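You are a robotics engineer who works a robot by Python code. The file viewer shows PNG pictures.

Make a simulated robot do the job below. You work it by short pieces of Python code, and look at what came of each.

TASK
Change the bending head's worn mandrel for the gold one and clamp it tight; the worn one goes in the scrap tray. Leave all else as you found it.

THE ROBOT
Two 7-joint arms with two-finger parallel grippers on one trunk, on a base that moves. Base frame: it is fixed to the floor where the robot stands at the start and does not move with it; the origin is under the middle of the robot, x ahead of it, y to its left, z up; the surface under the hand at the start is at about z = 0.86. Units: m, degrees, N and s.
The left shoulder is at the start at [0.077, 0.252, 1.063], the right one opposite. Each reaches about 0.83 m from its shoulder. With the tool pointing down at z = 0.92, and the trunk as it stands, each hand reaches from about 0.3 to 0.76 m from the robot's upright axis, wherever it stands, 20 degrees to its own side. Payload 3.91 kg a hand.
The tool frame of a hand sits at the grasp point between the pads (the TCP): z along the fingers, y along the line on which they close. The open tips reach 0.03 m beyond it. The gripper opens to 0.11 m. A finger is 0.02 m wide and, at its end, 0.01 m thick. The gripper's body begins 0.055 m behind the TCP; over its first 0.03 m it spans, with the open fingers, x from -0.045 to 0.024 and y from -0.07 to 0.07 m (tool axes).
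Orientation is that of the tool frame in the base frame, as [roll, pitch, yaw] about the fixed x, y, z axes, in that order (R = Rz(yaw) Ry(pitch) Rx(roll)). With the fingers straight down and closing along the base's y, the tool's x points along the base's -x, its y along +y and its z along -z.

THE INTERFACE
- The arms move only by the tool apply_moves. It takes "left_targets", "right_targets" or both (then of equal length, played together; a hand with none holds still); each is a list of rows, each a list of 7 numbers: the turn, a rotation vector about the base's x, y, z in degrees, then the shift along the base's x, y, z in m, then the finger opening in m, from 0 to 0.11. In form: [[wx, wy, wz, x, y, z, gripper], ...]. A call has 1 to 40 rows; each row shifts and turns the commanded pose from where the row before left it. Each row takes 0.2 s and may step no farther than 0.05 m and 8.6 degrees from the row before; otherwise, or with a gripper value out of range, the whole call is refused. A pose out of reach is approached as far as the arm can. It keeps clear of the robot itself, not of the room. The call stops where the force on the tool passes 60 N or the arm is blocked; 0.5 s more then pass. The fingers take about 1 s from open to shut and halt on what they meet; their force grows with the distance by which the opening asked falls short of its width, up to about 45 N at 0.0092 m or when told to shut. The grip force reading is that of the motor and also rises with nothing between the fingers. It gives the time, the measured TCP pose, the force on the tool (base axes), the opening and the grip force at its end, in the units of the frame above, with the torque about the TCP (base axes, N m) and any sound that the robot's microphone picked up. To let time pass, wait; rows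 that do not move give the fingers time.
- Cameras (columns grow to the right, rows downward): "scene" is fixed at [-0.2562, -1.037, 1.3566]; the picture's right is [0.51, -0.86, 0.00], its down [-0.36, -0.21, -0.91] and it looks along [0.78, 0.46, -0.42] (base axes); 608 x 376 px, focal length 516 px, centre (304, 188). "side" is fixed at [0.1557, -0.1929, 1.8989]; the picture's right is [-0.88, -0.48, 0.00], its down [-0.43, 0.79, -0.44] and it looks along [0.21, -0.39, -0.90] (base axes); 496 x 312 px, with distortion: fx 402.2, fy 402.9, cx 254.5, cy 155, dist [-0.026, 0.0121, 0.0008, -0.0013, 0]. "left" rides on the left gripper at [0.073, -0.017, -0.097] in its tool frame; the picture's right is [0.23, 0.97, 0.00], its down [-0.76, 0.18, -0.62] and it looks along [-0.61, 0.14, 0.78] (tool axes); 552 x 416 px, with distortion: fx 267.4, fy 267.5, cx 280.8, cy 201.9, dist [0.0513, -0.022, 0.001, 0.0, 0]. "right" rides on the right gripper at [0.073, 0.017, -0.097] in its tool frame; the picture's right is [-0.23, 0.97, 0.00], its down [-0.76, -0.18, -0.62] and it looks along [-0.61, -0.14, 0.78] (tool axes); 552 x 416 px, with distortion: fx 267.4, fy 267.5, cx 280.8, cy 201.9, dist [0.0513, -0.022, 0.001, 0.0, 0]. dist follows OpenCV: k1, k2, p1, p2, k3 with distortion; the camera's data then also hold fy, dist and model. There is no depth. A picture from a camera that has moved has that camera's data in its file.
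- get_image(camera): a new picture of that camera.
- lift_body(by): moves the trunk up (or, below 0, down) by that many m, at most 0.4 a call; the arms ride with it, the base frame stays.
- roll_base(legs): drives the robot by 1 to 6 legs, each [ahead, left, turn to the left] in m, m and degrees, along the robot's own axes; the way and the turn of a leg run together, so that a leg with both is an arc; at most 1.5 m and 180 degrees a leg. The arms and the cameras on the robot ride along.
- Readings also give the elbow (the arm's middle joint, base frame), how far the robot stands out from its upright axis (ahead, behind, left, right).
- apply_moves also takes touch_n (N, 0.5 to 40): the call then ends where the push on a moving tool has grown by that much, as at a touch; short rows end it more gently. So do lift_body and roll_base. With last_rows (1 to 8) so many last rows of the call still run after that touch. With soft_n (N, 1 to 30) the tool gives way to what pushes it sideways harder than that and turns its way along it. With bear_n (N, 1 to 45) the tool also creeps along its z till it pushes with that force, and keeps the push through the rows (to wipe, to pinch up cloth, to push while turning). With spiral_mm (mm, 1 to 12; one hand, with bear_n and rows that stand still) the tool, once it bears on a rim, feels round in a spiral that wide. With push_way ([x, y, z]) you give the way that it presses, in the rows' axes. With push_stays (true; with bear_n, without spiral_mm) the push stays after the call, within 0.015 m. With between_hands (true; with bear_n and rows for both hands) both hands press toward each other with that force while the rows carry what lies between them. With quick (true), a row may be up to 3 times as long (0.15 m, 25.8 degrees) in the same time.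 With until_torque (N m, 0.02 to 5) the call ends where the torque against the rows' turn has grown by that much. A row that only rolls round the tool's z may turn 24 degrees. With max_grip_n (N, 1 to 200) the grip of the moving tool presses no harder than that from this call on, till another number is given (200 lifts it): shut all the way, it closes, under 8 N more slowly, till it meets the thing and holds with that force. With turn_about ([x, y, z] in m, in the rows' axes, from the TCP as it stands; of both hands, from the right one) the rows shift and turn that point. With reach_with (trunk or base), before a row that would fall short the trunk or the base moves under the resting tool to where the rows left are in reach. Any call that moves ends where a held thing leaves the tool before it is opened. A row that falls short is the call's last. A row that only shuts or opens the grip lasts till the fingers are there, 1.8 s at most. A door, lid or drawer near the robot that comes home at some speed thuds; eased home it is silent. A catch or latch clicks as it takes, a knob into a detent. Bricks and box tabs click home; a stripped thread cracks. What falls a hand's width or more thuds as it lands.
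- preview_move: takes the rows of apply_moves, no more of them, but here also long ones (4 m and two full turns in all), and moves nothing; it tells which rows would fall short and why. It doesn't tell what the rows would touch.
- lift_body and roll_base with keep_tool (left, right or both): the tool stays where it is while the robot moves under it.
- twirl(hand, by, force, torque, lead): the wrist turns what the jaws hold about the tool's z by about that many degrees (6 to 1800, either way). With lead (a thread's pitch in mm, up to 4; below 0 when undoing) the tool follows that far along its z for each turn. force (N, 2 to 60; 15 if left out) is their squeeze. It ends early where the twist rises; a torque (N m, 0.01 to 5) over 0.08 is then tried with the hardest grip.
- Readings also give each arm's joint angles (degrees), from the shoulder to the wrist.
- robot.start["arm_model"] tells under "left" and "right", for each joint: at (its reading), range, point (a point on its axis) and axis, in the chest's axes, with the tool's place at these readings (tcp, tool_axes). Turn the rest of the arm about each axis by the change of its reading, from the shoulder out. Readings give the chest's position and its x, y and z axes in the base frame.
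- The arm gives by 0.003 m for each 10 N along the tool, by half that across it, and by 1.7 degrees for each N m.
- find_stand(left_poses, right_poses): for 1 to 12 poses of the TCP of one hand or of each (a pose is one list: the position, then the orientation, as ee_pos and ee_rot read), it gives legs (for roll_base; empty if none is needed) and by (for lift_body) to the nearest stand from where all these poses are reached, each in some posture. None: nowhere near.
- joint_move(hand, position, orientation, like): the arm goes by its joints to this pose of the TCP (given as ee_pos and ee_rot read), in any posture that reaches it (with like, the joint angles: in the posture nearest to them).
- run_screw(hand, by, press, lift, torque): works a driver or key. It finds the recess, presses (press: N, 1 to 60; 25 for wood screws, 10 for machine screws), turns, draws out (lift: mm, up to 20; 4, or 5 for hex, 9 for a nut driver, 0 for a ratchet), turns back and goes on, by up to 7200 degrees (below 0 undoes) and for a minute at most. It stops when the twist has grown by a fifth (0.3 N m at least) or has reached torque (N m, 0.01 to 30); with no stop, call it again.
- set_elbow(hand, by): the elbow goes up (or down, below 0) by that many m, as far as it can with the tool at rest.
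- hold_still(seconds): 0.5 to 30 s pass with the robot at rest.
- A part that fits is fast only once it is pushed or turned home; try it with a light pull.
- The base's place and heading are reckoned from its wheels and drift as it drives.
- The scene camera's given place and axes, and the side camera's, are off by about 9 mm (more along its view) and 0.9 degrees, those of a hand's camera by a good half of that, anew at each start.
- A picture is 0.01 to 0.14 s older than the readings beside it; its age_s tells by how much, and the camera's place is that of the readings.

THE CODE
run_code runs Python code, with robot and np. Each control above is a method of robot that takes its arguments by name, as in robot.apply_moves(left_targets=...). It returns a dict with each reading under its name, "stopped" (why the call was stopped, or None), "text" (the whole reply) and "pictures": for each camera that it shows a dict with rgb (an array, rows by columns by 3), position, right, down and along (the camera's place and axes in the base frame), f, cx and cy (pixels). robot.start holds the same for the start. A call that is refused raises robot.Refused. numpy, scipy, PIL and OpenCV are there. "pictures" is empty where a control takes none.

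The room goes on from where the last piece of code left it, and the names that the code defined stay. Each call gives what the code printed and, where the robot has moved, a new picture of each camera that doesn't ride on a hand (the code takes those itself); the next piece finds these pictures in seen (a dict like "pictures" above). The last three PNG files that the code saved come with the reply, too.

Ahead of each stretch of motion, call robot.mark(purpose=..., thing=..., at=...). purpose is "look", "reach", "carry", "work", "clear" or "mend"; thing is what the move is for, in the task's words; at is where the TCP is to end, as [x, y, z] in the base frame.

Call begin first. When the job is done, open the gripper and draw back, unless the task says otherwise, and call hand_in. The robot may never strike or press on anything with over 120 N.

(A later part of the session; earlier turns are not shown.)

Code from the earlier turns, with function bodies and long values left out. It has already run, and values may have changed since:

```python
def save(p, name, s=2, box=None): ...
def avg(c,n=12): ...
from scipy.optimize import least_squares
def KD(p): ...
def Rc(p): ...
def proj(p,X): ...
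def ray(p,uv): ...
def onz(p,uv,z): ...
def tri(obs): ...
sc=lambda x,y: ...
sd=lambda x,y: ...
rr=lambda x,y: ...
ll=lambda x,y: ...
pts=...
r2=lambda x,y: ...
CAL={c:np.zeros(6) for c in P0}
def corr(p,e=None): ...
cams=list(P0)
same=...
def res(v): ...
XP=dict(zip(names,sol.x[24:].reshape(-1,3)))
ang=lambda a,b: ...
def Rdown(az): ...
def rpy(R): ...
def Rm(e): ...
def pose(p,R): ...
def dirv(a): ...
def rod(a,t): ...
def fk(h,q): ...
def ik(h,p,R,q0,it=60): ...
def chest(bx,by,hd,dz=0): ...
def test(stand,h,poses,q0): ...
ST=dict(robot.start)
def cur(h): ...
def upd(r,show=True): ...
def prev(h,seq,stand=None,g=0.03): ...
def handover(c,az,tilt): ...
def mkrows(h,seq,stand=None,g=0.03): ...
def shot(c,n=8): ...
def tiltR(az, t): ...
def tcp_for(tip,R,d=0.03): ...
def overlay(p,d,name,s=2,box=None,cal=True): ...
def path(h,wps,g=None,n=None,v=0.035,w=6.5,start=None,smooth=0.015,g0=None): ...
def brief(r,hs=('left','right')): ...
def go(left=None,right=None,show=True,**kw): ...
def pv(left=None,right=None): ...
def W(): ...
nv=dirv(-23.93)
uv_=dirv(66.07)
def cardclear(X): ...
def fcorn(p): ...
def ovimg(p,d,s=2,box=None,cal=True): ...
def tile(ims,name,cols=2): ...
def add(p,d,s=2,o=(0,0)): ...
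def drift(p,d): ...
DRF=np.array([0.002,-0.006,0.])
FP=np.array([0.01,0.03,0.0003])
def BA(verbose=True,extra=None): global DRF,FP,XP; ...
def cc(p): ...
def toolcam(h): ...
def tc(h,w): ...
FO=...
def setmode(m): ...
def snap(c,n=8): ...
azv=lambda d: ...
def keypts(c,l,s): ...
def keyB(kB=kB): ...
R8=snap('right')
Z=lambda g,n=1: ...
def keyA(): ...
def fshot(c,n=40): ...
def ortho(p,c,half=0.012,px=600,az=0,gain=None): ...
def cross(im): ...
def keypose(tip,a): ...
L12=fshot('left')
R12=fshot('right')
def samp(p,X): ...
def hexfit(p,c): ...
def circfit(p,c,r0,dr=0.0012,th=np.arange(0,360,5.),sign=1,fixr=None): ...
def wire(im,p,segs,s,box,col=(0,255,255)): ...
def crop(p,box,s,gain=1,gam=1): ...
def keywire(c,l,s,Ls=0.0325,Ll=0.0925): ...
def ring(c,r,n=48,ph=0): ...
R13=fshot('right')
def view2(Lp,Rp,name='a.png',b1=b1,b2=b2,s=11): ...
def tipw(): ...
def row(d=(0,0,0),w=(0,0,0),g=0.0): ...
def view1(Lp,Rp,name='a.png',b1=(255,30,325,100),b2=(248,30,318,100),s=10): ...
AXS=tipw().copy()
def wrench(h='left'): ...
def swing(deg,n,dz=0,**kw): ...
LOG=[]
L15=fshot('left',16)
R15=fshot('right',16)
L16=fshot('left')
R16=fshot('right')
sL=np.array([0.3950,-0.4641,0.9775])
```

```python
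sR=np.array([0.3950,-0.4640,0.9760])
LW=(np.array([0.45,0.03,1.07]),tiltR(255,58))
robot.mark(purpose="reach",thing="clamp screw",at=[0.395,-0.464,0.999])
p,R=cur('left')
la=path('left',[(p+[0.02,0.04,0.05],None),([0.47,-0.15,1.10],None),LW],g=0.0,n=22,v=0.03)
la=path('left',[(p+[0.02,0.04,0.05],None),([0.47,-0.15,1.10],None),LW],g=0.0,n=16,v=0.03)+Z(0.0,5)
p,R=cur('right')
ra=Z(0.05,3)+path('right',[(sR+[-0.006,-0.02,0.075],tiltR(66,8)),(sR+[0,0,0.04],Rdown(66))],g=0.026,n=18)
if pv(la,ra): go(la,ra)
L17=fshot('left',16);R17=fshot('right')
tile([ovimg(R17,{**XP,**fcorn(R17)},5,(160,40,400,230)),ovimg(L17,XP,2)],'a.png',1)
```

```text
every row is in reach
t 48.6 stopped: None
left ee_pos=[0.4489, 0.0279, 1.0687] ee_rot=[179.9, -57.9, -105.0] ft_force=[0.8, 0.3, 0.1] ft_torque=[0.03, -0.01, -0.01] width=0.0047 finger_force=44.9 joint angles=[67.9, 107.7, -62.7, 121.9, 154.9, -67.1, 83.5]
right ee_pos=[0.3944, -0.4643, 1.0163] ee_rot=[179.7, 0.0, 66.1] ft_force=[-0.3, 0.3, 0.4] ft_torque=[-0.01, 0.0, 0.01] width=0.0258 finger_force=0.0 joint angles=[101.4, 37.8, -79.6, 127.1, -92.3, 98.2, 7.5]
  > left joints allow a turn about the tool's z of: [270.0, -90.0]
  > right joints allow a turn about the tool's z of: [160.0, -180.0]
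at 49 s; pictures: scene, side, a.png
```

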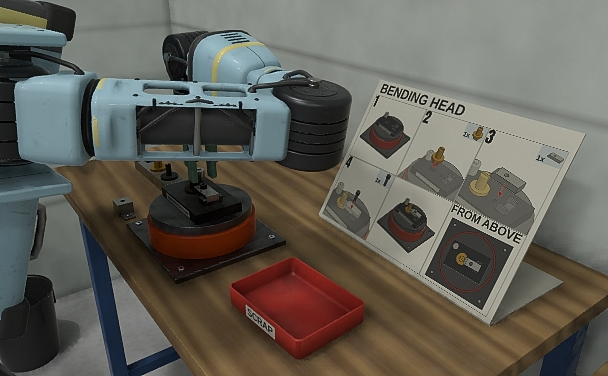

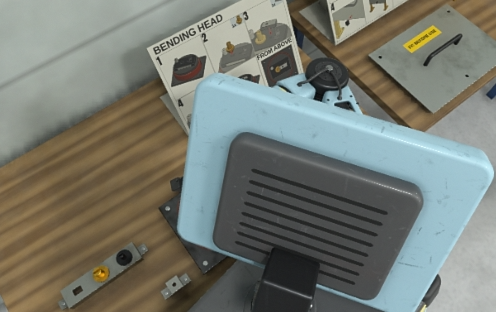

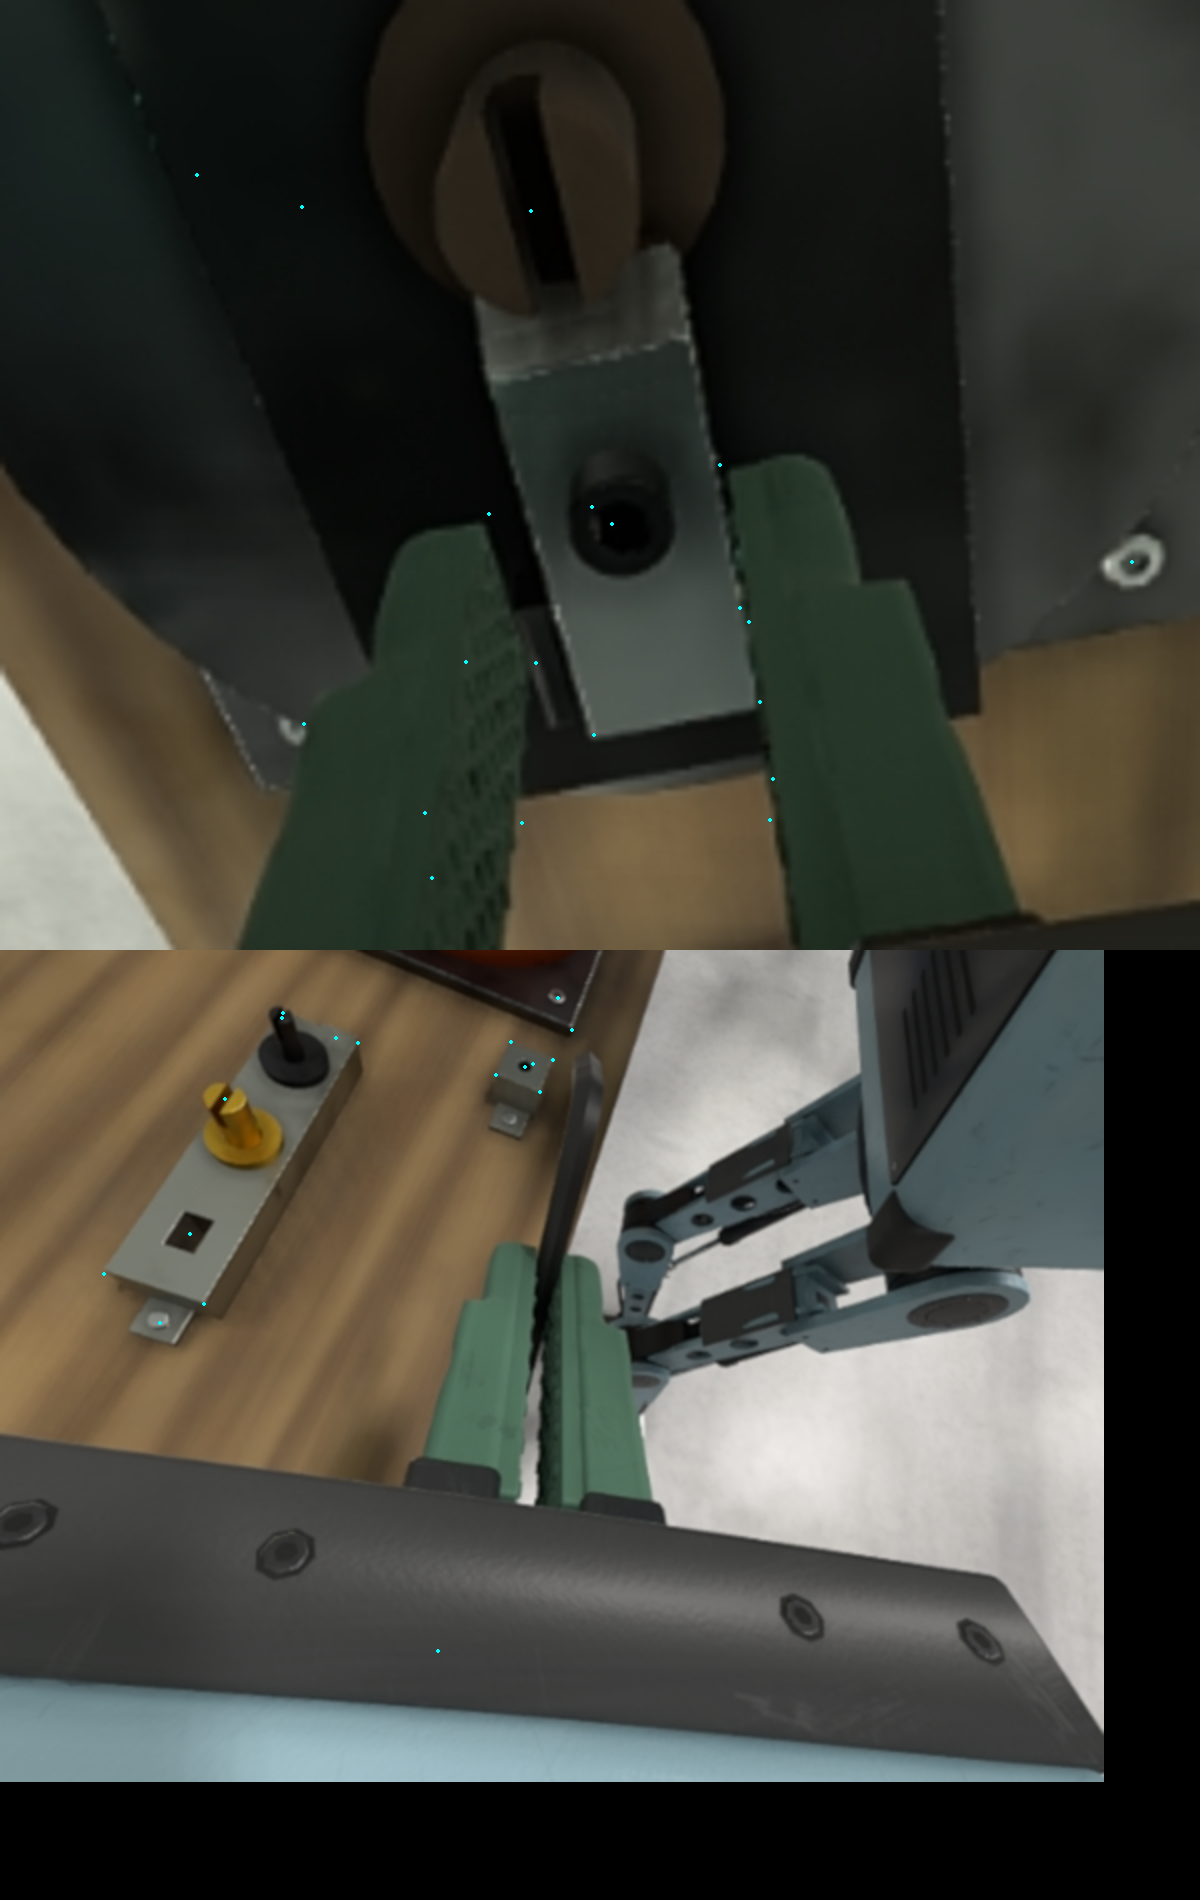

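```python
import inspect
def pix(p,X): return tuple(proj(cc(p),X))
pts['screw']=[(L12,pix(L12,[0.3955,-0.4641,0.9754])),(L16,pix(L16,[0.3947,-0.4640,0.9775])),(R13,(248+(1121-770)/11,30+420/11))]
c17=circfit(R17,onz(cc(R17),(160+622/5,40+523/5),0.976),0.0064,th=np.arange(150,345,5.)); print(c17)
pts['screw'].append((R17,pix(R17,c17[0])))
add(R17,{'strapNR':(595,738),'strapNL':(491,383),'strapFL':(690,337),'boltFR':(1134,563),'worn':(540,212)},5,(160,40))
add(L12,{'strapNR':(161,200),'strapFR':(252,439),'strapNL':(660,65),'boltFR':(271,738),'worn':(892,173)},5,(160,0))
add(R13,{'strapNL':(990-770,400),'strapFL':(1287-770,333)},11,(248,30))
add(R12,{'strapNR':(339,545),'strapFR':(487,519),'park':(163,214)},5,(200,0))
add(L16,{'strapNL':(667,340),'worn':(584,511)},4,(160,0))
add(L17,{'park':(525,116),'hole':(189.5,282),'rackbL':(158,370),'boltNL':(557,46),'goldtop':(224,149),'rackFL':(106,323),'rackNL':(203,356)},2)
add(R8,{'park':(410,311),'hole':(605,31),'parkbR':(422,361),'boltNL':(410.5,447.5),'boltFL':(689.5,446),'goldtop':(600.5,78.5)},2)
same[5]=['strapNR','strapFR','strapNL','strapFL']
def BA(verbose=True,extra=None):
    global XP,DRF,FP
    names=[n for n in pts if len(pts[n])>1]
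    views=[]
    for n in names:
        for p,_ in pts[n]:
            if not any(p is v for v in views): views.append(p)
    ob=[([i for i,n in enumerate(names) for p,_ in pts[n] if p is v],np.array([uv for n in names for p,uv in pts[n] if p is v])) for v in views]
    X0=np.array([XP[n] if n in XP else tri([(cc(p),uv) for p,uv in pts[n]])[0] for n in names]); nv_=len(views)
    def res(v,det=False):
        E={c:v[6*i:6*i+6] for i,c in enumerate(cams)}; d=v[24:27]; fp=v[27:30]; pe=v[30:30+6*nv_].reshape(-1,6); Xa=v[30+6*nv_:].reshape(-1,3); X=dict(zip(names,Xa))
        r=[];dd=[]
        for p,(ii,uv),e in zip(views,ob,pe):
            q=corr(p,E[p['cam']]+e)
            if p.get('pre'): q=drift(q,d)
            er=np.atleast_2d(proj(q,Xa[ii]))-uv; r.append(er.ravel()/0.4)
            if det: dd.append((p['cam'],[(names[i],np.round(x,1).tolist()) for i,x in zip(ii,er) if np.abs(x).max()>0.7],np.round(Rc(p)@e[:3]*1000,1).tolist(),np.round(np.degrees(e[3:]),2).tolist()))
        r.append((pe[:,:3]/0.0006).ravel()); r.append((pe[:,3:]/np.radians(.1)).ravel())
        fr=[proj(corr(p,E[p['cam']]),p['tcp']+p['R']@np.array([a*fp[0],b*(p['w']/2+fp[2]),fp[1]]))-uv for p,a,b,uv in FO]
        r.append(np.ravel(fr)/0.35); r.append((fp-[.01,.03,.0007])/[.0005,.0005,.0005]); r.append(d/[.01,.01,.01])
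        for c in cams:
            k=1 if c in('scene','side') else .7
            r+= [E[c][:3]/(0.006*k),E[c][3:]/np.radians(.55*k)]
        for g in same:
            z=np.array([X[n][2] for n in g if n in X]); r.append((z-z.mean())/0.0003)
        r.append([(X['tabFL'][2]-0.8602)/0.0007,(X['keyshort'][2]-X['tabFL'][2]-0.003)/0.0005])
        if det: return dd,np.round(fr,1)
        return np.concatenate(r)
    v0=np.r_[np.concatenate([CAL[c] for c in cams]),DRF,FP,np.zeros(6*nv_),X0.ravel()]
    sol=least_squares(res,v0,loss='soft_l1',x_scale=0.001,max_nfev=25); v=sol.x
    for i,c in enumerate(cams): CAL[c]=v[6*i:6*i+6]; print(c,np.round(CAL[c][:3]*1000,1),np.round(np.degrees(CAL[c][3:]),2))
    DRF=v[24:27];FP=v[27:30]; print('drift',DRF,'finger',FP,'cost',sol.cost)
    XP=dict(zip(names,v[30+6*nv_:].reshape(-1,3)))
    if verbose:
        dd,fr=res(v,True)
        for x in dd: print(x)
        print(fr.tolist())
BA()
for n in ['screw','worn','park','goldtop','tabFL','strapNR','strapFR','strapNL','strapFL','blkNR','hole']: print(n,XP[n],np.round([1000*(XP[n]-XP['screw'])@nv,1000*(XP[n]-XP['screw'])@uv_],1))
```

```text
(array([ 0.3944, -0.4646,  0.976 ]), np.float64(0.006373631769348509), np.float64(0.05142602647042695))
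scene [9.  2.6 1.1] [0.37 0.37 0.29]
side [ 0.7 -2.3 -3.8] [ 0.05  0.16 -0.15]
left [ 5.2 -1.8  5.3] [-0.07  0.13 -0.22]
right [-1.8  4.9 -6.2] [-0.56 -0.04 -0.27]
drift [ 0.0008 -0.0032 -0.0024] finger [0.0097 0.0296 0.001 ] cost 78.89291971848992
('scene', [('worn', [0.2, 0.9]), ('blkNL', [-0.8, 0.4])], [0.0, -0.0, -0.0], [0.01, 0.01, 0.01])
('side', [('parkbR', [0.3, -0.8])], [-0.0, -0.0, 0.0], [0.0, 0.01, -0.0])
('right', [], [0.1, 0.1, -0.4], [0.01, 0.1, -0.0])
('right', [], [0.1, -0.1, -0.2], [0.01, -0.07, 0.08])
('left', [('rackNL', [0.1, -0.9])], [-0.0, 0.0, 0.1], [-0.01, -0.0, 0.01])
('right', [], [-0.3, 0.2, -0.3], [-0.03, -0.05, 0.06])
('left', [], [0.4, 0.1, -0.2], [-0.07, -0.0, 0.03])
('right', [], [0.1, 0.1, 0.0], [0.0, 0.01, 0.02])
('right', [('plateFR', [0.1, 0.8])], [0.1, -0.0, 0.1], [-0.01, 0.04, -0.03])
('right', [], [-0.2, -0.9, 0.6], [-0.1, 0.01, -0.06])
('right', [], [0.1, 0.1, 0.1], [0.01, 0.01, 0.01])
('left', [], [-0.4, -0.2, 0.4], [0.02, -0.03, -0.02])
('left', [('rackbR', [0.8, 0.4]), ('tabFL', [-0.3, -0.8]), ('plateFL', [-2.1, 0.2])], [-0.1, -0.0, -0.4], [0.04, 0.02, -0.03])
('left', [('rackFR', [-0.4, -0.9])], [-0.0, 0.5, 0.3], [-0.04, 0.02, 0.03])
('right', [], [-0.0, -0.1, 0.0], [0.02, -0.03, -0.02])
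('left', [], [0.2, -0.2, -0.1], [0.02, -0.02, -0.01])
('right', [], [-0.2, 0.1, -0.1], [-0.01, -0.02, -0.0])
('left', [('rackNR', [-1.2, -0.1])], [-0.2, 0.0, 0.6], [0.0, -0.03, 0.03])
[[0.1, -0.1], [-0.1, 0.2], [0.1, -0.0], [0.2, -0.4], [0.1, 0.1], [0.4, 0.1], [0.2, 0.0], [-0.2, -0.1], [-0.7, 0.0], [-0.1, -0.0], [0.1, -0.3], [-0.3, -0.6], [0.2, 0.3], [-0.4, 0.3]]
screw [ 0.3948 -0.4642  0.9761] [0. 0.]
worn [ 0.4104 -0.4295  0.9825] [ 0.1 38. ]
park [ 0.3969 -0.2375  0.8887] [-90.1 208. ]
goldtop [ 0.5687 -0.1716  0.9186] [ 40.3 337.9]
tabFL [0.479  0.1169 0.8601] [-158.7  565.2]
strapNR [ 0.3699 -0.4914  0.968 ] [-11.7 -35. ]
strapFR [ 0.3919 -0.501   0.968 ] [ 12.3 -34.9]
strapNL [ 0.3913 -0.4429  0.9681] [-11.8  18. ]
strapFL [ 0.413  -0.4528  0.9682] [12.  17.8]
blkNR [ 0.3308 -0.4973  0.9508] [-45.1 -56.3]
hole [ 0.5946 -0.1124  0.885 ] [ 39.9 402.6]
at 49 s; pictures: none, as the robot has not moved
```

```python
go(right=[row((0.0001,0,-0.004),g=0.021),row((0.0002,0,-0.007),g=0.021),row((0,0,-0.0045),g=0.021),row((0,0,-0.0018),g=0.021)])
R18=fshot('right',16); SCREW_LOW=cur('right')
robot.mark(purpose="work",thing="clamp screw",at=[0.3948,-0.4642,1.01])
r=upd(robot.twirl(hand='right',by=-1800,force=15,lead=-1.25),False); brief(r,['right'])
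R19=fshot('right',16); S19=fshot('scene',8)
tile([crop(R18,(220,70,350,200),6,2,.7),crop(R19,(220,70,350,200),6,2,.7),crop(S19,(170,160,235,225),12,1.5,.7)],'a.png',2)
```

```text
t 49.7 stopped: None
right ee_pos=[0.3966, -0.4645, 0.9998] ee_rot=[179.7, 0.0, 66.1] ft_force=[0.3, 0.2, 0.3] ft_torque=[0.0, 0.01, 0.02] width=0.0208 finger_force=0.1 joint angles=[99.7, 37.8, -80.9, 126.9, -94.9, 97.1, 7.1]
  > right joints allow a turn about the tool's z of: [160.0, -180.0]
t 109.8 stopped: None
right ee_pos=[0.3955, -0.4653, 1.0079] ee_rot=[179.4, -0.1, -132.9] ft_force=[0.2, 0.1, 0.2] ft_torque=[-0.05, -0.02, 0.0] width=0.02 finger_force=0.1 joint angles=[96.4, 37.2, -74.5, 126.8, -94.0, 101.9, -154.4]
  > left_mean force: [-0.02, -0.15, -0.06]
  > right_mean force: [0.0, 0.23, -1.84]
  > fingers rolled: -1600.0
  > strokes: 10
at 110 s; pictures: scene, side, a.png
```

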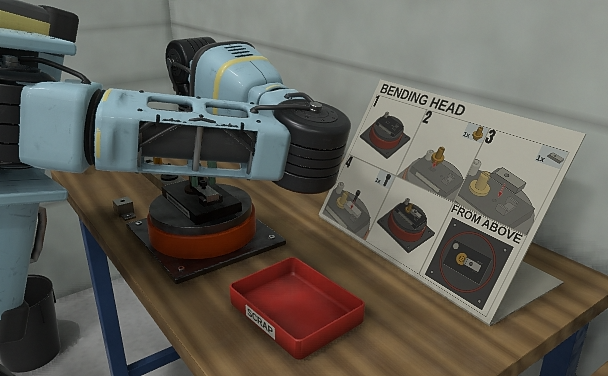

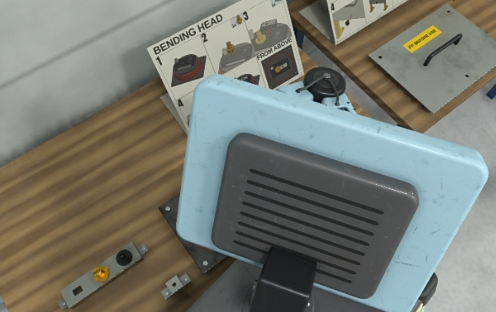

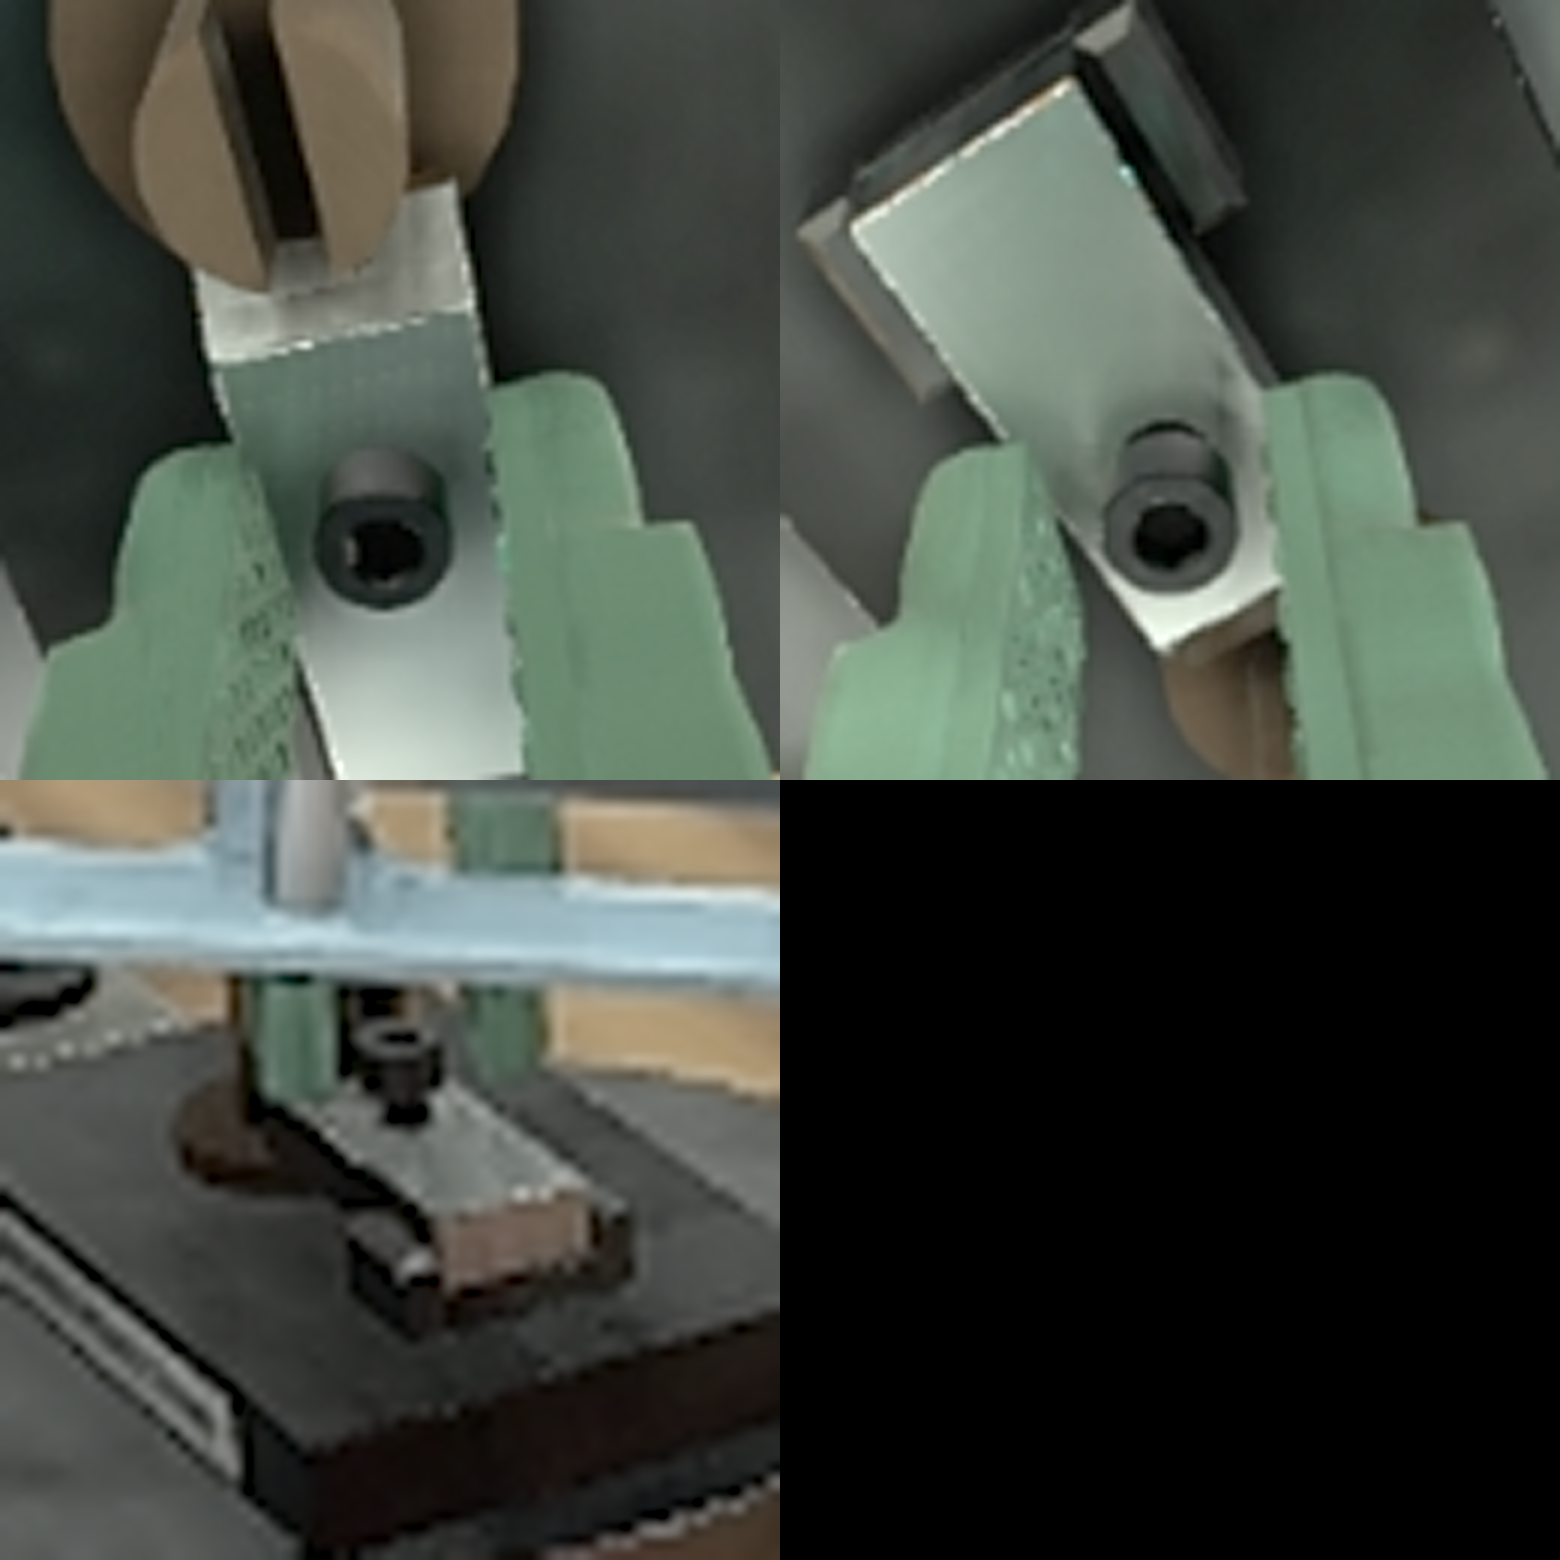

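```python
print(r['text'])
def intool(p):
    q=tc(p['cam'],p['w']); q['fl']=p['fl']; q['rgb']=p['rgb']; return q
for p,uv in((R18,(220+385/6,70+551/6)),(R19,(220+(1171-780)/6,70+533/6))):
    q=intool(p)
    for z in (0.021,0.023,0.025,0.027):
        print(z,circfit(q,onz(cc(q),uv,z),0.0064,th=np.arange(85,280,5.)))
    print(onz(cc(p),uv,0.9763),onz(cc(p),uv,0.982))
print(hexfit(R19,onz(cc(R19),uv,0.982)))
print(proj(cc(S19),[[0.3948,-0.4642,z] for z in(0.968,0.976,0.982)])*12-np.array([170,160])*12+[0,780])
```

```text
clock: 109.8
left_ee_pos: [0.4487, 0.0283, 1.0686]
left_ee_rot: [179.9, -57.9, -105.0]
left_ft_force: [0.0, 0.7, -0.5]
left_mean force: [-0.02, -0.15, -0.06]
left_ft_torque: [0.04, 0.02, 0.0]
left_width: 0.0045
left_finger_force: 44.7
left_joint angles: [68.5, 108.3, -62.2, 122.2, 155.4, -67.4, 83.6]
left_elbow: [0.2227, 0.3138, 1.2592]
right_ee_pos: [0.3955, -0.4653, 1.0079]
right_ee_rot: [179.4, -0.1, -132.9]
right_ft_force: [0.2, 0.1, 0.2]
right_mean force: [0.0, 0.23, -1.84]
right_ft_torque: [-0.05, -0.02, 0.0]
right_width: 0.02
right_finger_force: 0.1
right_joint angles: [96.4, 37.2, -74.5, 126.8, -94.0, 101.9, -154.4]
right_elbow: [0.2781, -0.745, 1.1346]
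trunk travel left (down, up): [-0.453, 0.062]
robot x, y, heading: [0.0802, -0.2464, -15.1]
stands out: [0.424, 0.28, 0.642, 0.5]
chest position: [0.1048, -0.2528, 1.2015]
chest axes: [[0.9058, -0.2431, -0.3469], [0.2592, 0.9658, 0.0], [0.3351, -0.0899, 0.9379]]
fingers rolled: -1600.0
strokes: 10
0.021 (array([ 0.0007, -0.0002,  0.021 ]), np.float64(0.006307311425568991), np.float64(0.09785176466011317))
0.023 (array([-0.0004, -0.0005,  0.023 ]), np.float64(0.0064111643925235115), np.float64(0.10066259974727405))
0.025 (array([-0.0016, -0.0007,  0.025 ]), np.float64(0.006508709002783896), np.float64(0.09892823451045568))
0.027 (array([-0.0027, -0.001 ,  0.027 ]), np.float64(0.00660977091563904), np.float64(0.10433626076083638))
[ 0.396  -0.4651  0.9763] [ 0.3979 -0.4624  0.982 ]
0.021 (array([0.0021, 0.0007, 0.021 ]), np.float64(0.00627265150332568), np.float64(0.08088790028045587))
0.023 (array([0.001 , 0.0004, 0.023 ]), np.float64(0.006375774848140908), np.float64(0.08425332144511022))
0.025 (array([-0.0001,  0.0002,  0.025 ]), np.float64(0.006469229339322555), np.float64(0.08003509249352529))
0.027 (array([-0.0012, -0.    ,  0.027 ]), np.float64(0.006574981235830733), np.float64(0.08704310954599616))
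[ 0.398  -0.4627  0.9763] [ 0.3954 -0.4646  0.982 ]
(array([ 0.3958, -0.4645,  0.982 ]), np.float64(0.0035812500000000007), np.float64(24.903104699009848), np.float64(1.6146896702720466e-05))
[[ 408.9386 1122.237 ]
 [ 404.5946 1073.7643]
 [ 401.3164 1037.1841]]
at 110 s; pictures: none, as the robot has not moved
```

```python
go(right=[row((0,0,-0.003),g=0.02)],show=False)
r=upd(robot.twirl(hand='right',by=-1800,force=15,lead=-1.25),False); brief(r,['right'])
R20=fshot('right',16); S20=fshot('scene',8)
tile([crop(R20,(220,70,350,200),6,2,.7),crop(S20,(170,150,235,215),12,1.5,.7)],'a.png',2)
```

```text
t 121.1 stopped: it has come off its thread and is still held
right ee_pos=[0.3964, -0.4644, 1.0075] ee_rot=[179.4, -0.2, -142.8] ft_force=[-0.1, -0.3, 0.4] ft_torque=[-0.02, 0.01, 0.0] width=0.0118 finger_force=15.0 joint angles=[100.5, 37.7, -78.5, 126.8, -92.4, 98.8, -144.2]
  > fingers rolled: -170.0
  > strokes: 2
  > stopped: it has come off its thread and is still held
at 121 s; pictures: scene, side, a.png
```

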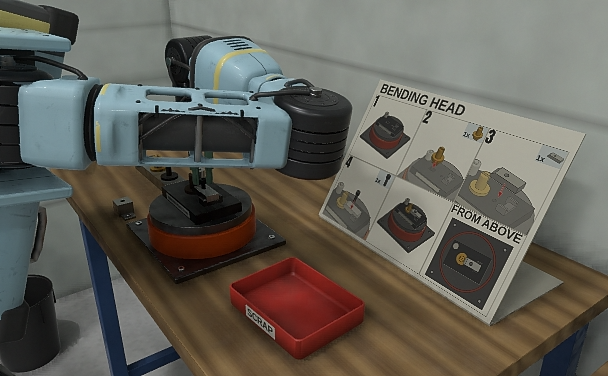

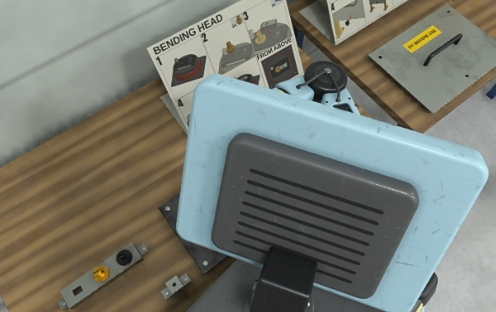

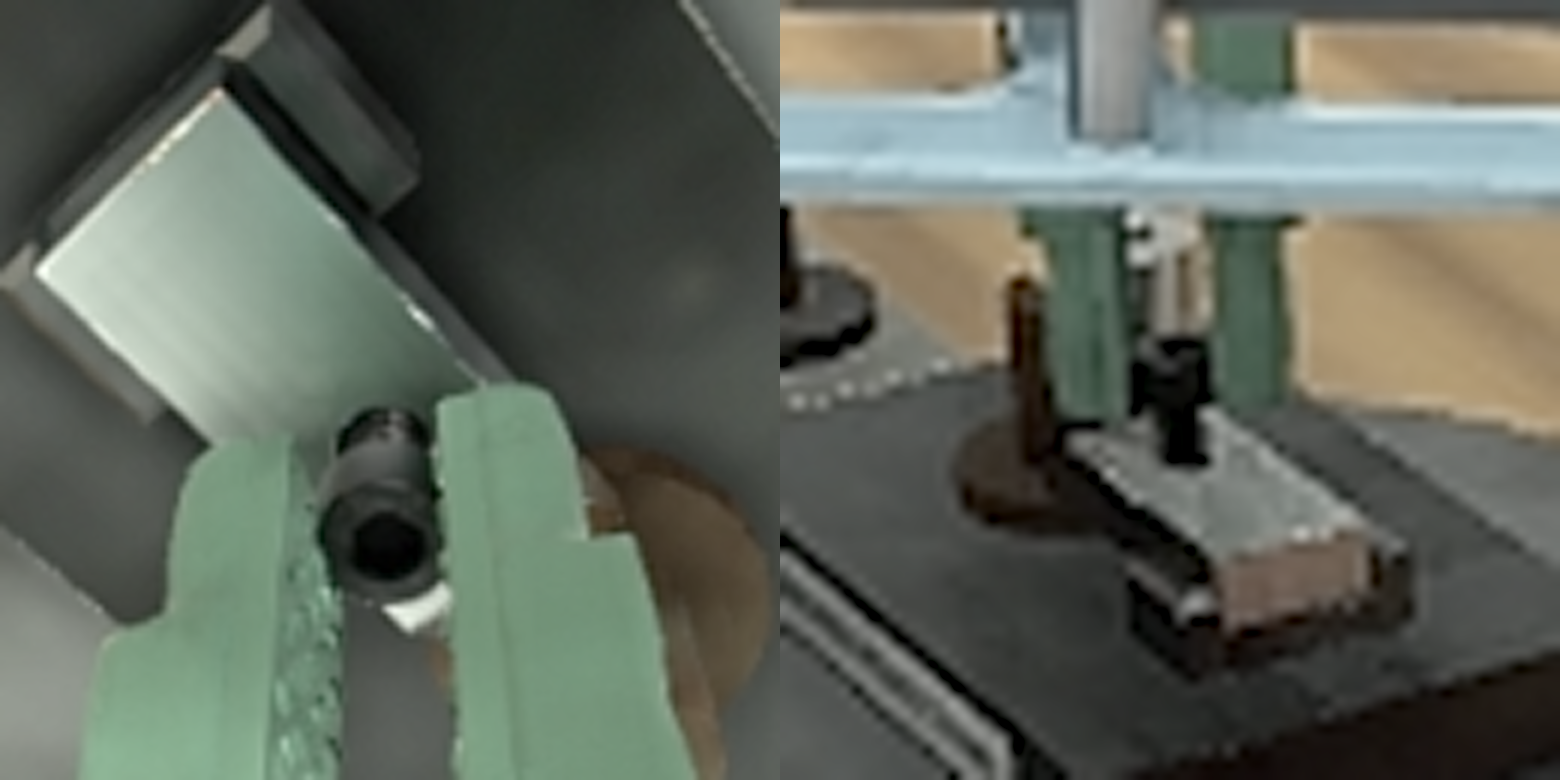

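```python
SCREW_FREE=cur('right')
robot.mark(purpose="carry",thing="clamp screw",at=[0.3969,-0.2375,0.921])
r=go(right=[row((0,0,0.003))]+[row((0,0,0.005))]*4,touch_n=4,max_grip_n=15)
R21=fshot('right',16); S21=fshot('scene',8)
tile([crop(R21,(220,70,350,200),6,2,.7),crop(S21,(170,150,235,215),12,1.5,.7)],'a.png',2)
pk=XP['park']
p,R=cur('right')
ra=path('right',[(p+[0,0,0.03],Rdown(205)),([pk[0],pk[1]-0.04,1.055],Rdown(100)),([pk[0],pk[1],0.99],Rdown(70)),([pk[0],pk[1],0.953],Rdown(66))],g=0.0,w=7.5,smooth=0.012)
pv(right=ra)
```

```text
t 122.5 stopped: None
right ee_pos=[0.3959, -0.4648, 1.0334] ee_rot=[179.4, -0.1, -142.8] ft_force=[-0.2, 0.2, 0.5] ft_torque=[-0.02, -0.06, 0.0] width=0.0118 finger_force=15.0 joint angles=[102.8, 37.4, -76.3, 126.6, -88.8, 100.7, -143.7]
  > right joints allow a turn about the tool's z of: [310.0, -20.0]
every row is in reach
at 123 s; pictures: scene, side, a.png
```

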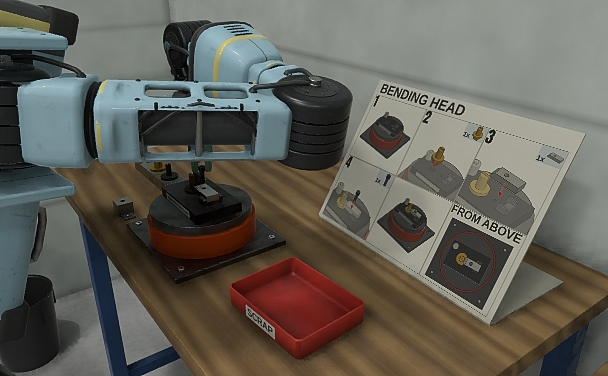

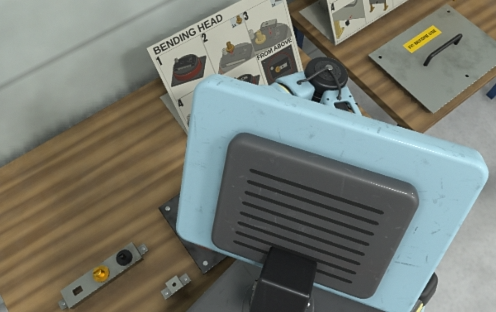

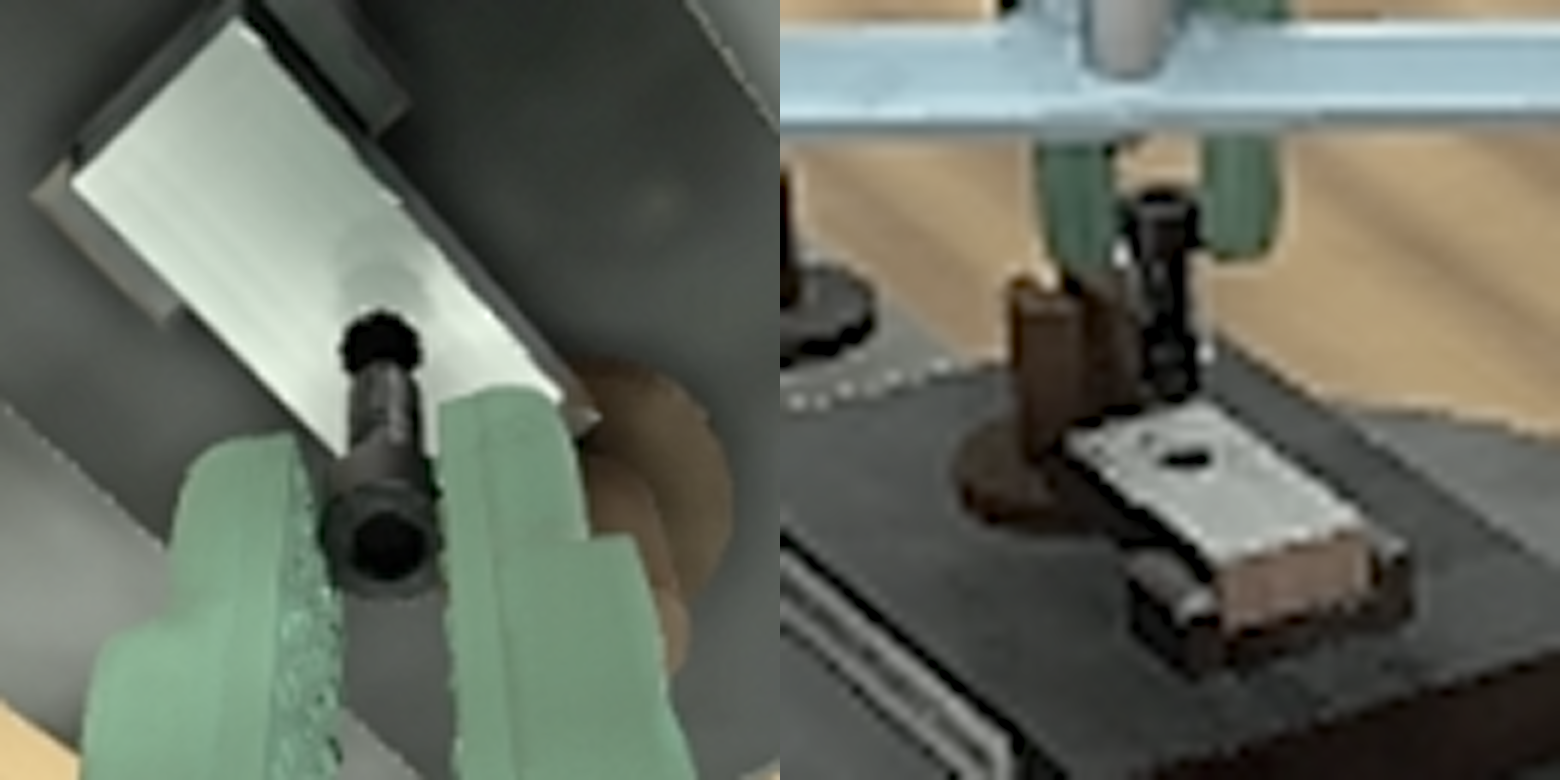

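```python
go(right=ra)
R22=fshot('right',24); L22=fshot('left',24)
def tw(h,x): p,R=cur(h); return p+R@np.array(x)
def scw(): return [ring(tw('right',[0,0,0.055]),0.004),ring(tw('right',[0,0,0.022]),0.0064)]
bR=(245,95,325,175); bL=(225,10,305,90)
tile([wire(crop(R22,bR,10,1.3,.8),R22,scw()+[ring(pk,0.005)],10,bR),wire(crop(L22,bL,10,1.3,.8),L22,scw()+[ring(pk,0.005)],10,bL)],'a.png')
```

```text
t 127.6 stopped: None
right ee_pos=[0.3979, -0.2374, 0.9523] ee_rot=[179.8, -0.3, 66.0] ft_force=[-0.3, 0.5, 0.3] ft_torque=[0.05, -0.01, 0.0] width=0.0118 finger_force=14.7 joint angles=[106.4, -2.3, -96.0, 106.5, -95.8, 85.3, 28.2]
  > right joints allow a turn about the tool's z of: [150.0, -200.0]
at 128 s; pictures: scene, side, a.png
```

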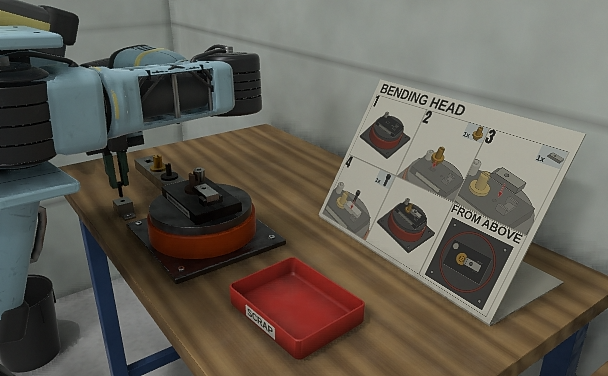

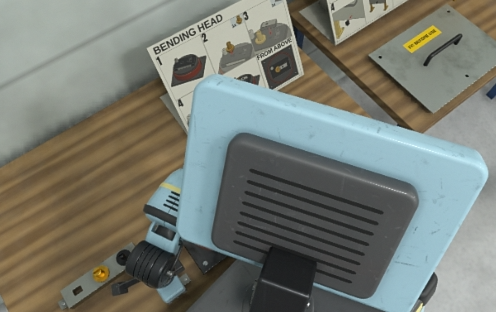

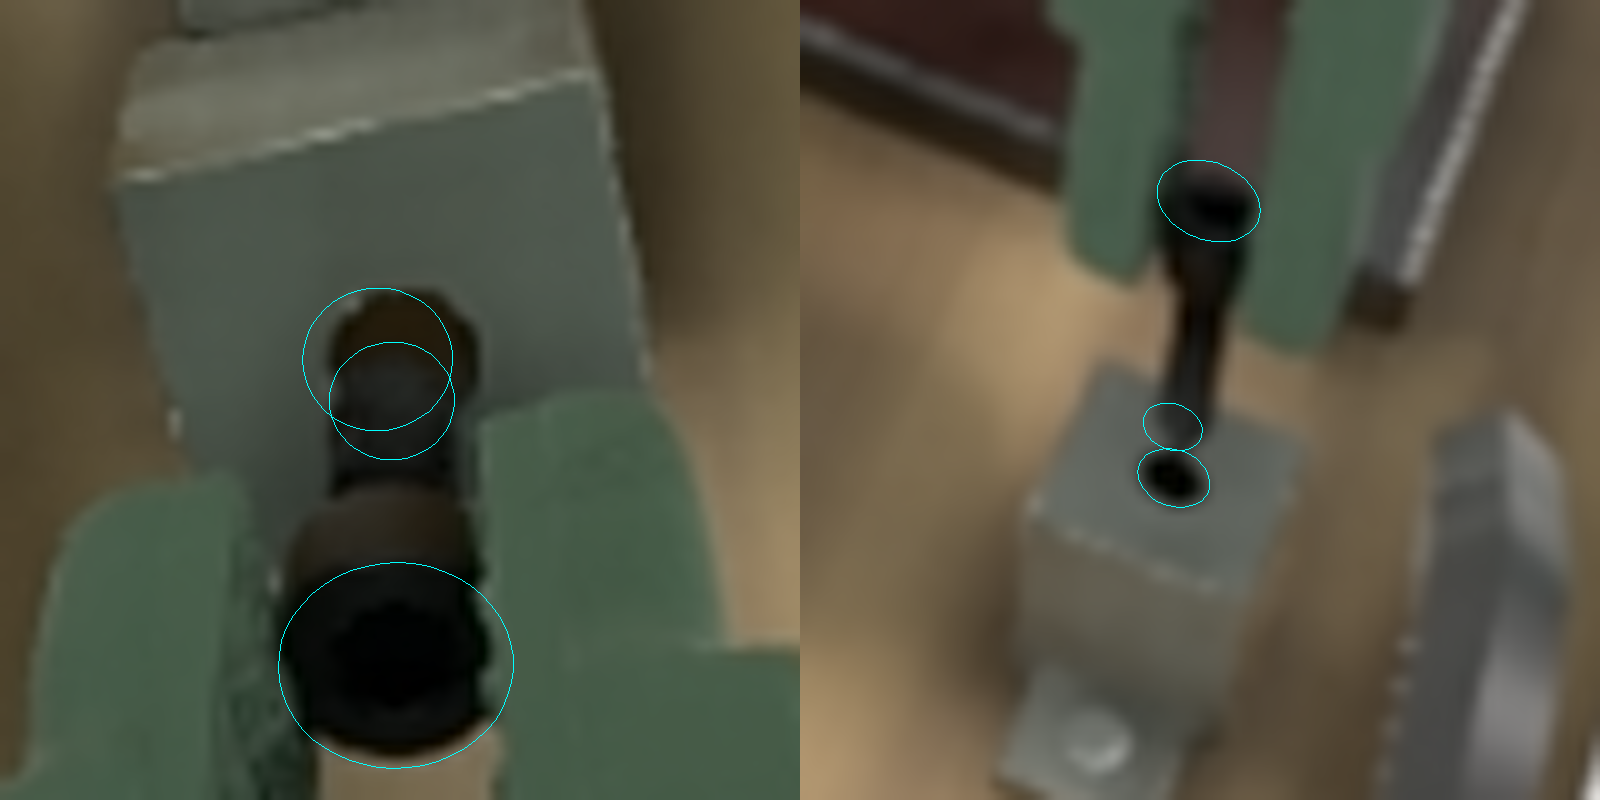

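```python
q=cc(intool(R22))
hT=onz(q,(245+40.4,95+35.8),0.0640); tT=onz(q,(245+39.0,95+39.7),0.055); print(hT,tT)
print(tri([(cc(R22),(285.4,130.8)),(cc(L22),(262.4,57.8))])[0]-tri([(cc(R22),(284.0,134.7)),(cc(L22),(263.7,51.8))])[0])
d=cur('right')[1]@(hT-tT); d[2]=0; print(d)
r=go(right=[row(d+[0,0,-0.002]),row((0,0,-0.003))]+[row((0,0,-0.002))]*3+[row((0,0,-0.004))]*5+[row((0,0,-0.0012))]*6,touch_n=3)
R23=fshot('right',16); L23=fshot('left',16)
tile([crop(R23,bR,8,1.3,.8),crop(L23,bL,8,1.3,.8)],'a.png')
```

```text
[-0.0012  0.0006  0.064 ] [ 0.0004 -0.      0.055 ]
[-0.0006 -0.003  -0.0126]
[-0.     -0.0017  0.    ]
t 130.9 stopped: stopped in row 14 (right hand): the force on the tool changed by as much as was asked; the commanded pose now lies on the row's line, as far along as the tool got
right ee_pos=[0.3953, -0.2376, 0.918] ee_rot=[179.8, -0.4, 66.1] ft_force=[-0.7, -0.1, -0.3] ft_torque=[-0.02, 0.0, 0.01] width=0.0118 finger_force=14.7 joint angles=[103.4, -2.2, -99.4, 105.5, -99.5, 82.9, 27.8]
  > right joints allow a turn about the tool's z of: [150.0, -200.0]
  > stopped in row 14 (right hand): the force on the tool changed by as much as was asked; the commanded pose now lies on the row's line, as far along as the tool got
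at 131 s; pictures: scene, side, a.png
```

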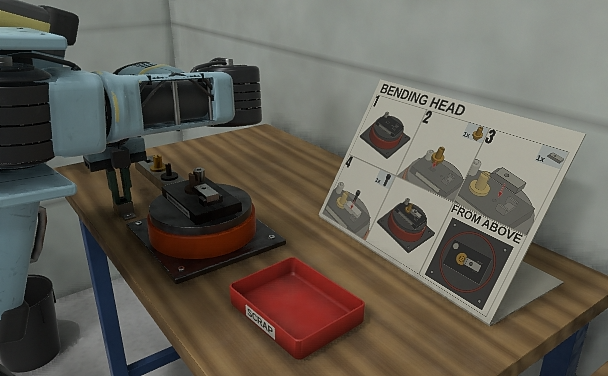

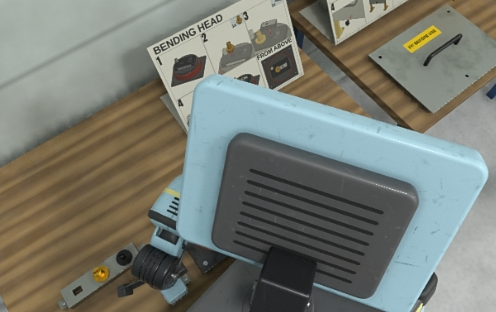

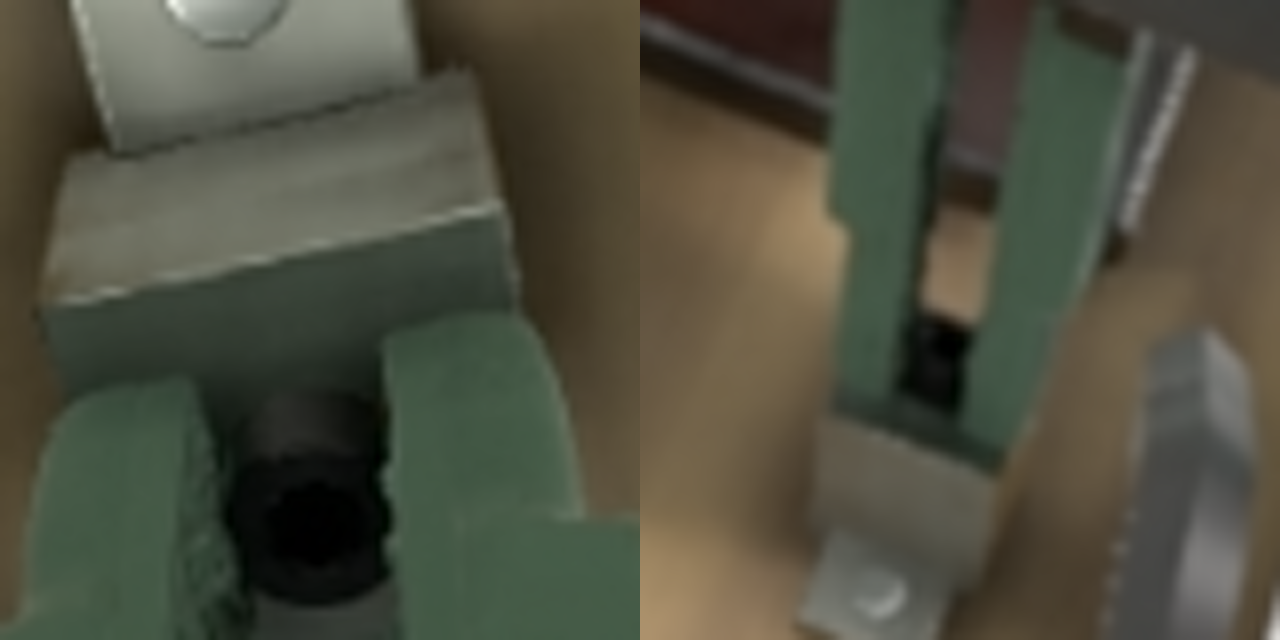

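```python
SC=XP['screw'].copy()
def hp(n,u,z): return np.array([*(SC+n*nv+u*uv_)[:2],z])
PARK=cur('right'); RD=Rdown(66.0)
robot.mark(purpose="clear",thing="clamp screw",at=[0.396,-0.238,0.96])
go(right=Z(0.022,1),show=False)
robot.mark(purpose="reach",thing="clamp strap",at=list(map(float,hp(0,0.002,0.988))))
p,R=cur('right')
ra=path('right',[(p+[0,0,0.12],RD),(hp(0,0.03,1.05),None),(hp(0,0.002,1.04),None),(hp(0,0.002,1.008),RD)],g=0.038,smooth=0.014)
if pv(right=ra): go(right=ra)
R24=fshot('right',24)
def rect(n0,n1,u0,u1,z): return [hp(n0,u0,z),hp(n1,u0,z),hp(n1,u1,z),hp(n0,u1,z),hp(n0,u0,z)]
bb=(200,30,370,220)
tile([wire(crop(R24,bb,6,2,.8),R24,[rect(-.012,.012,-.035,.018,.968),ring(hp(0,0,.968),.0045)],6,bb)],'a.png',1)
h=circfit(R24,hp(0,0,.968),0.0045); p,R=cur('right'); print(h,R.T@(h[0]-p))
```

```text
every row is in reach
t 134.4 stopped: None
right ee_pos=[0.3968, -0.464, 1.0084] ee_rot=[-179.9, 0.0, 66.0] ft_force=[-0.6, -1.1, 0.0] ft_torque=[0.02, 0.01, 0.02] width=0.0381 finger_force=0.0 joint angles=[108.5, 38.3, -87.2, 126.9, -90.1, 92.2, 7.4]
  > right joints allow a turn about the tool's z of: [160.0, -180.0]
(array([ 0.3955, -0.4647,  0.968 ]), np.float64(0.004533481205146966), np.float64(0.12526455733677852)) [-0.0011 -0.0008  0.0404]
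at 134 s; pictures: scene, side, a.png
```

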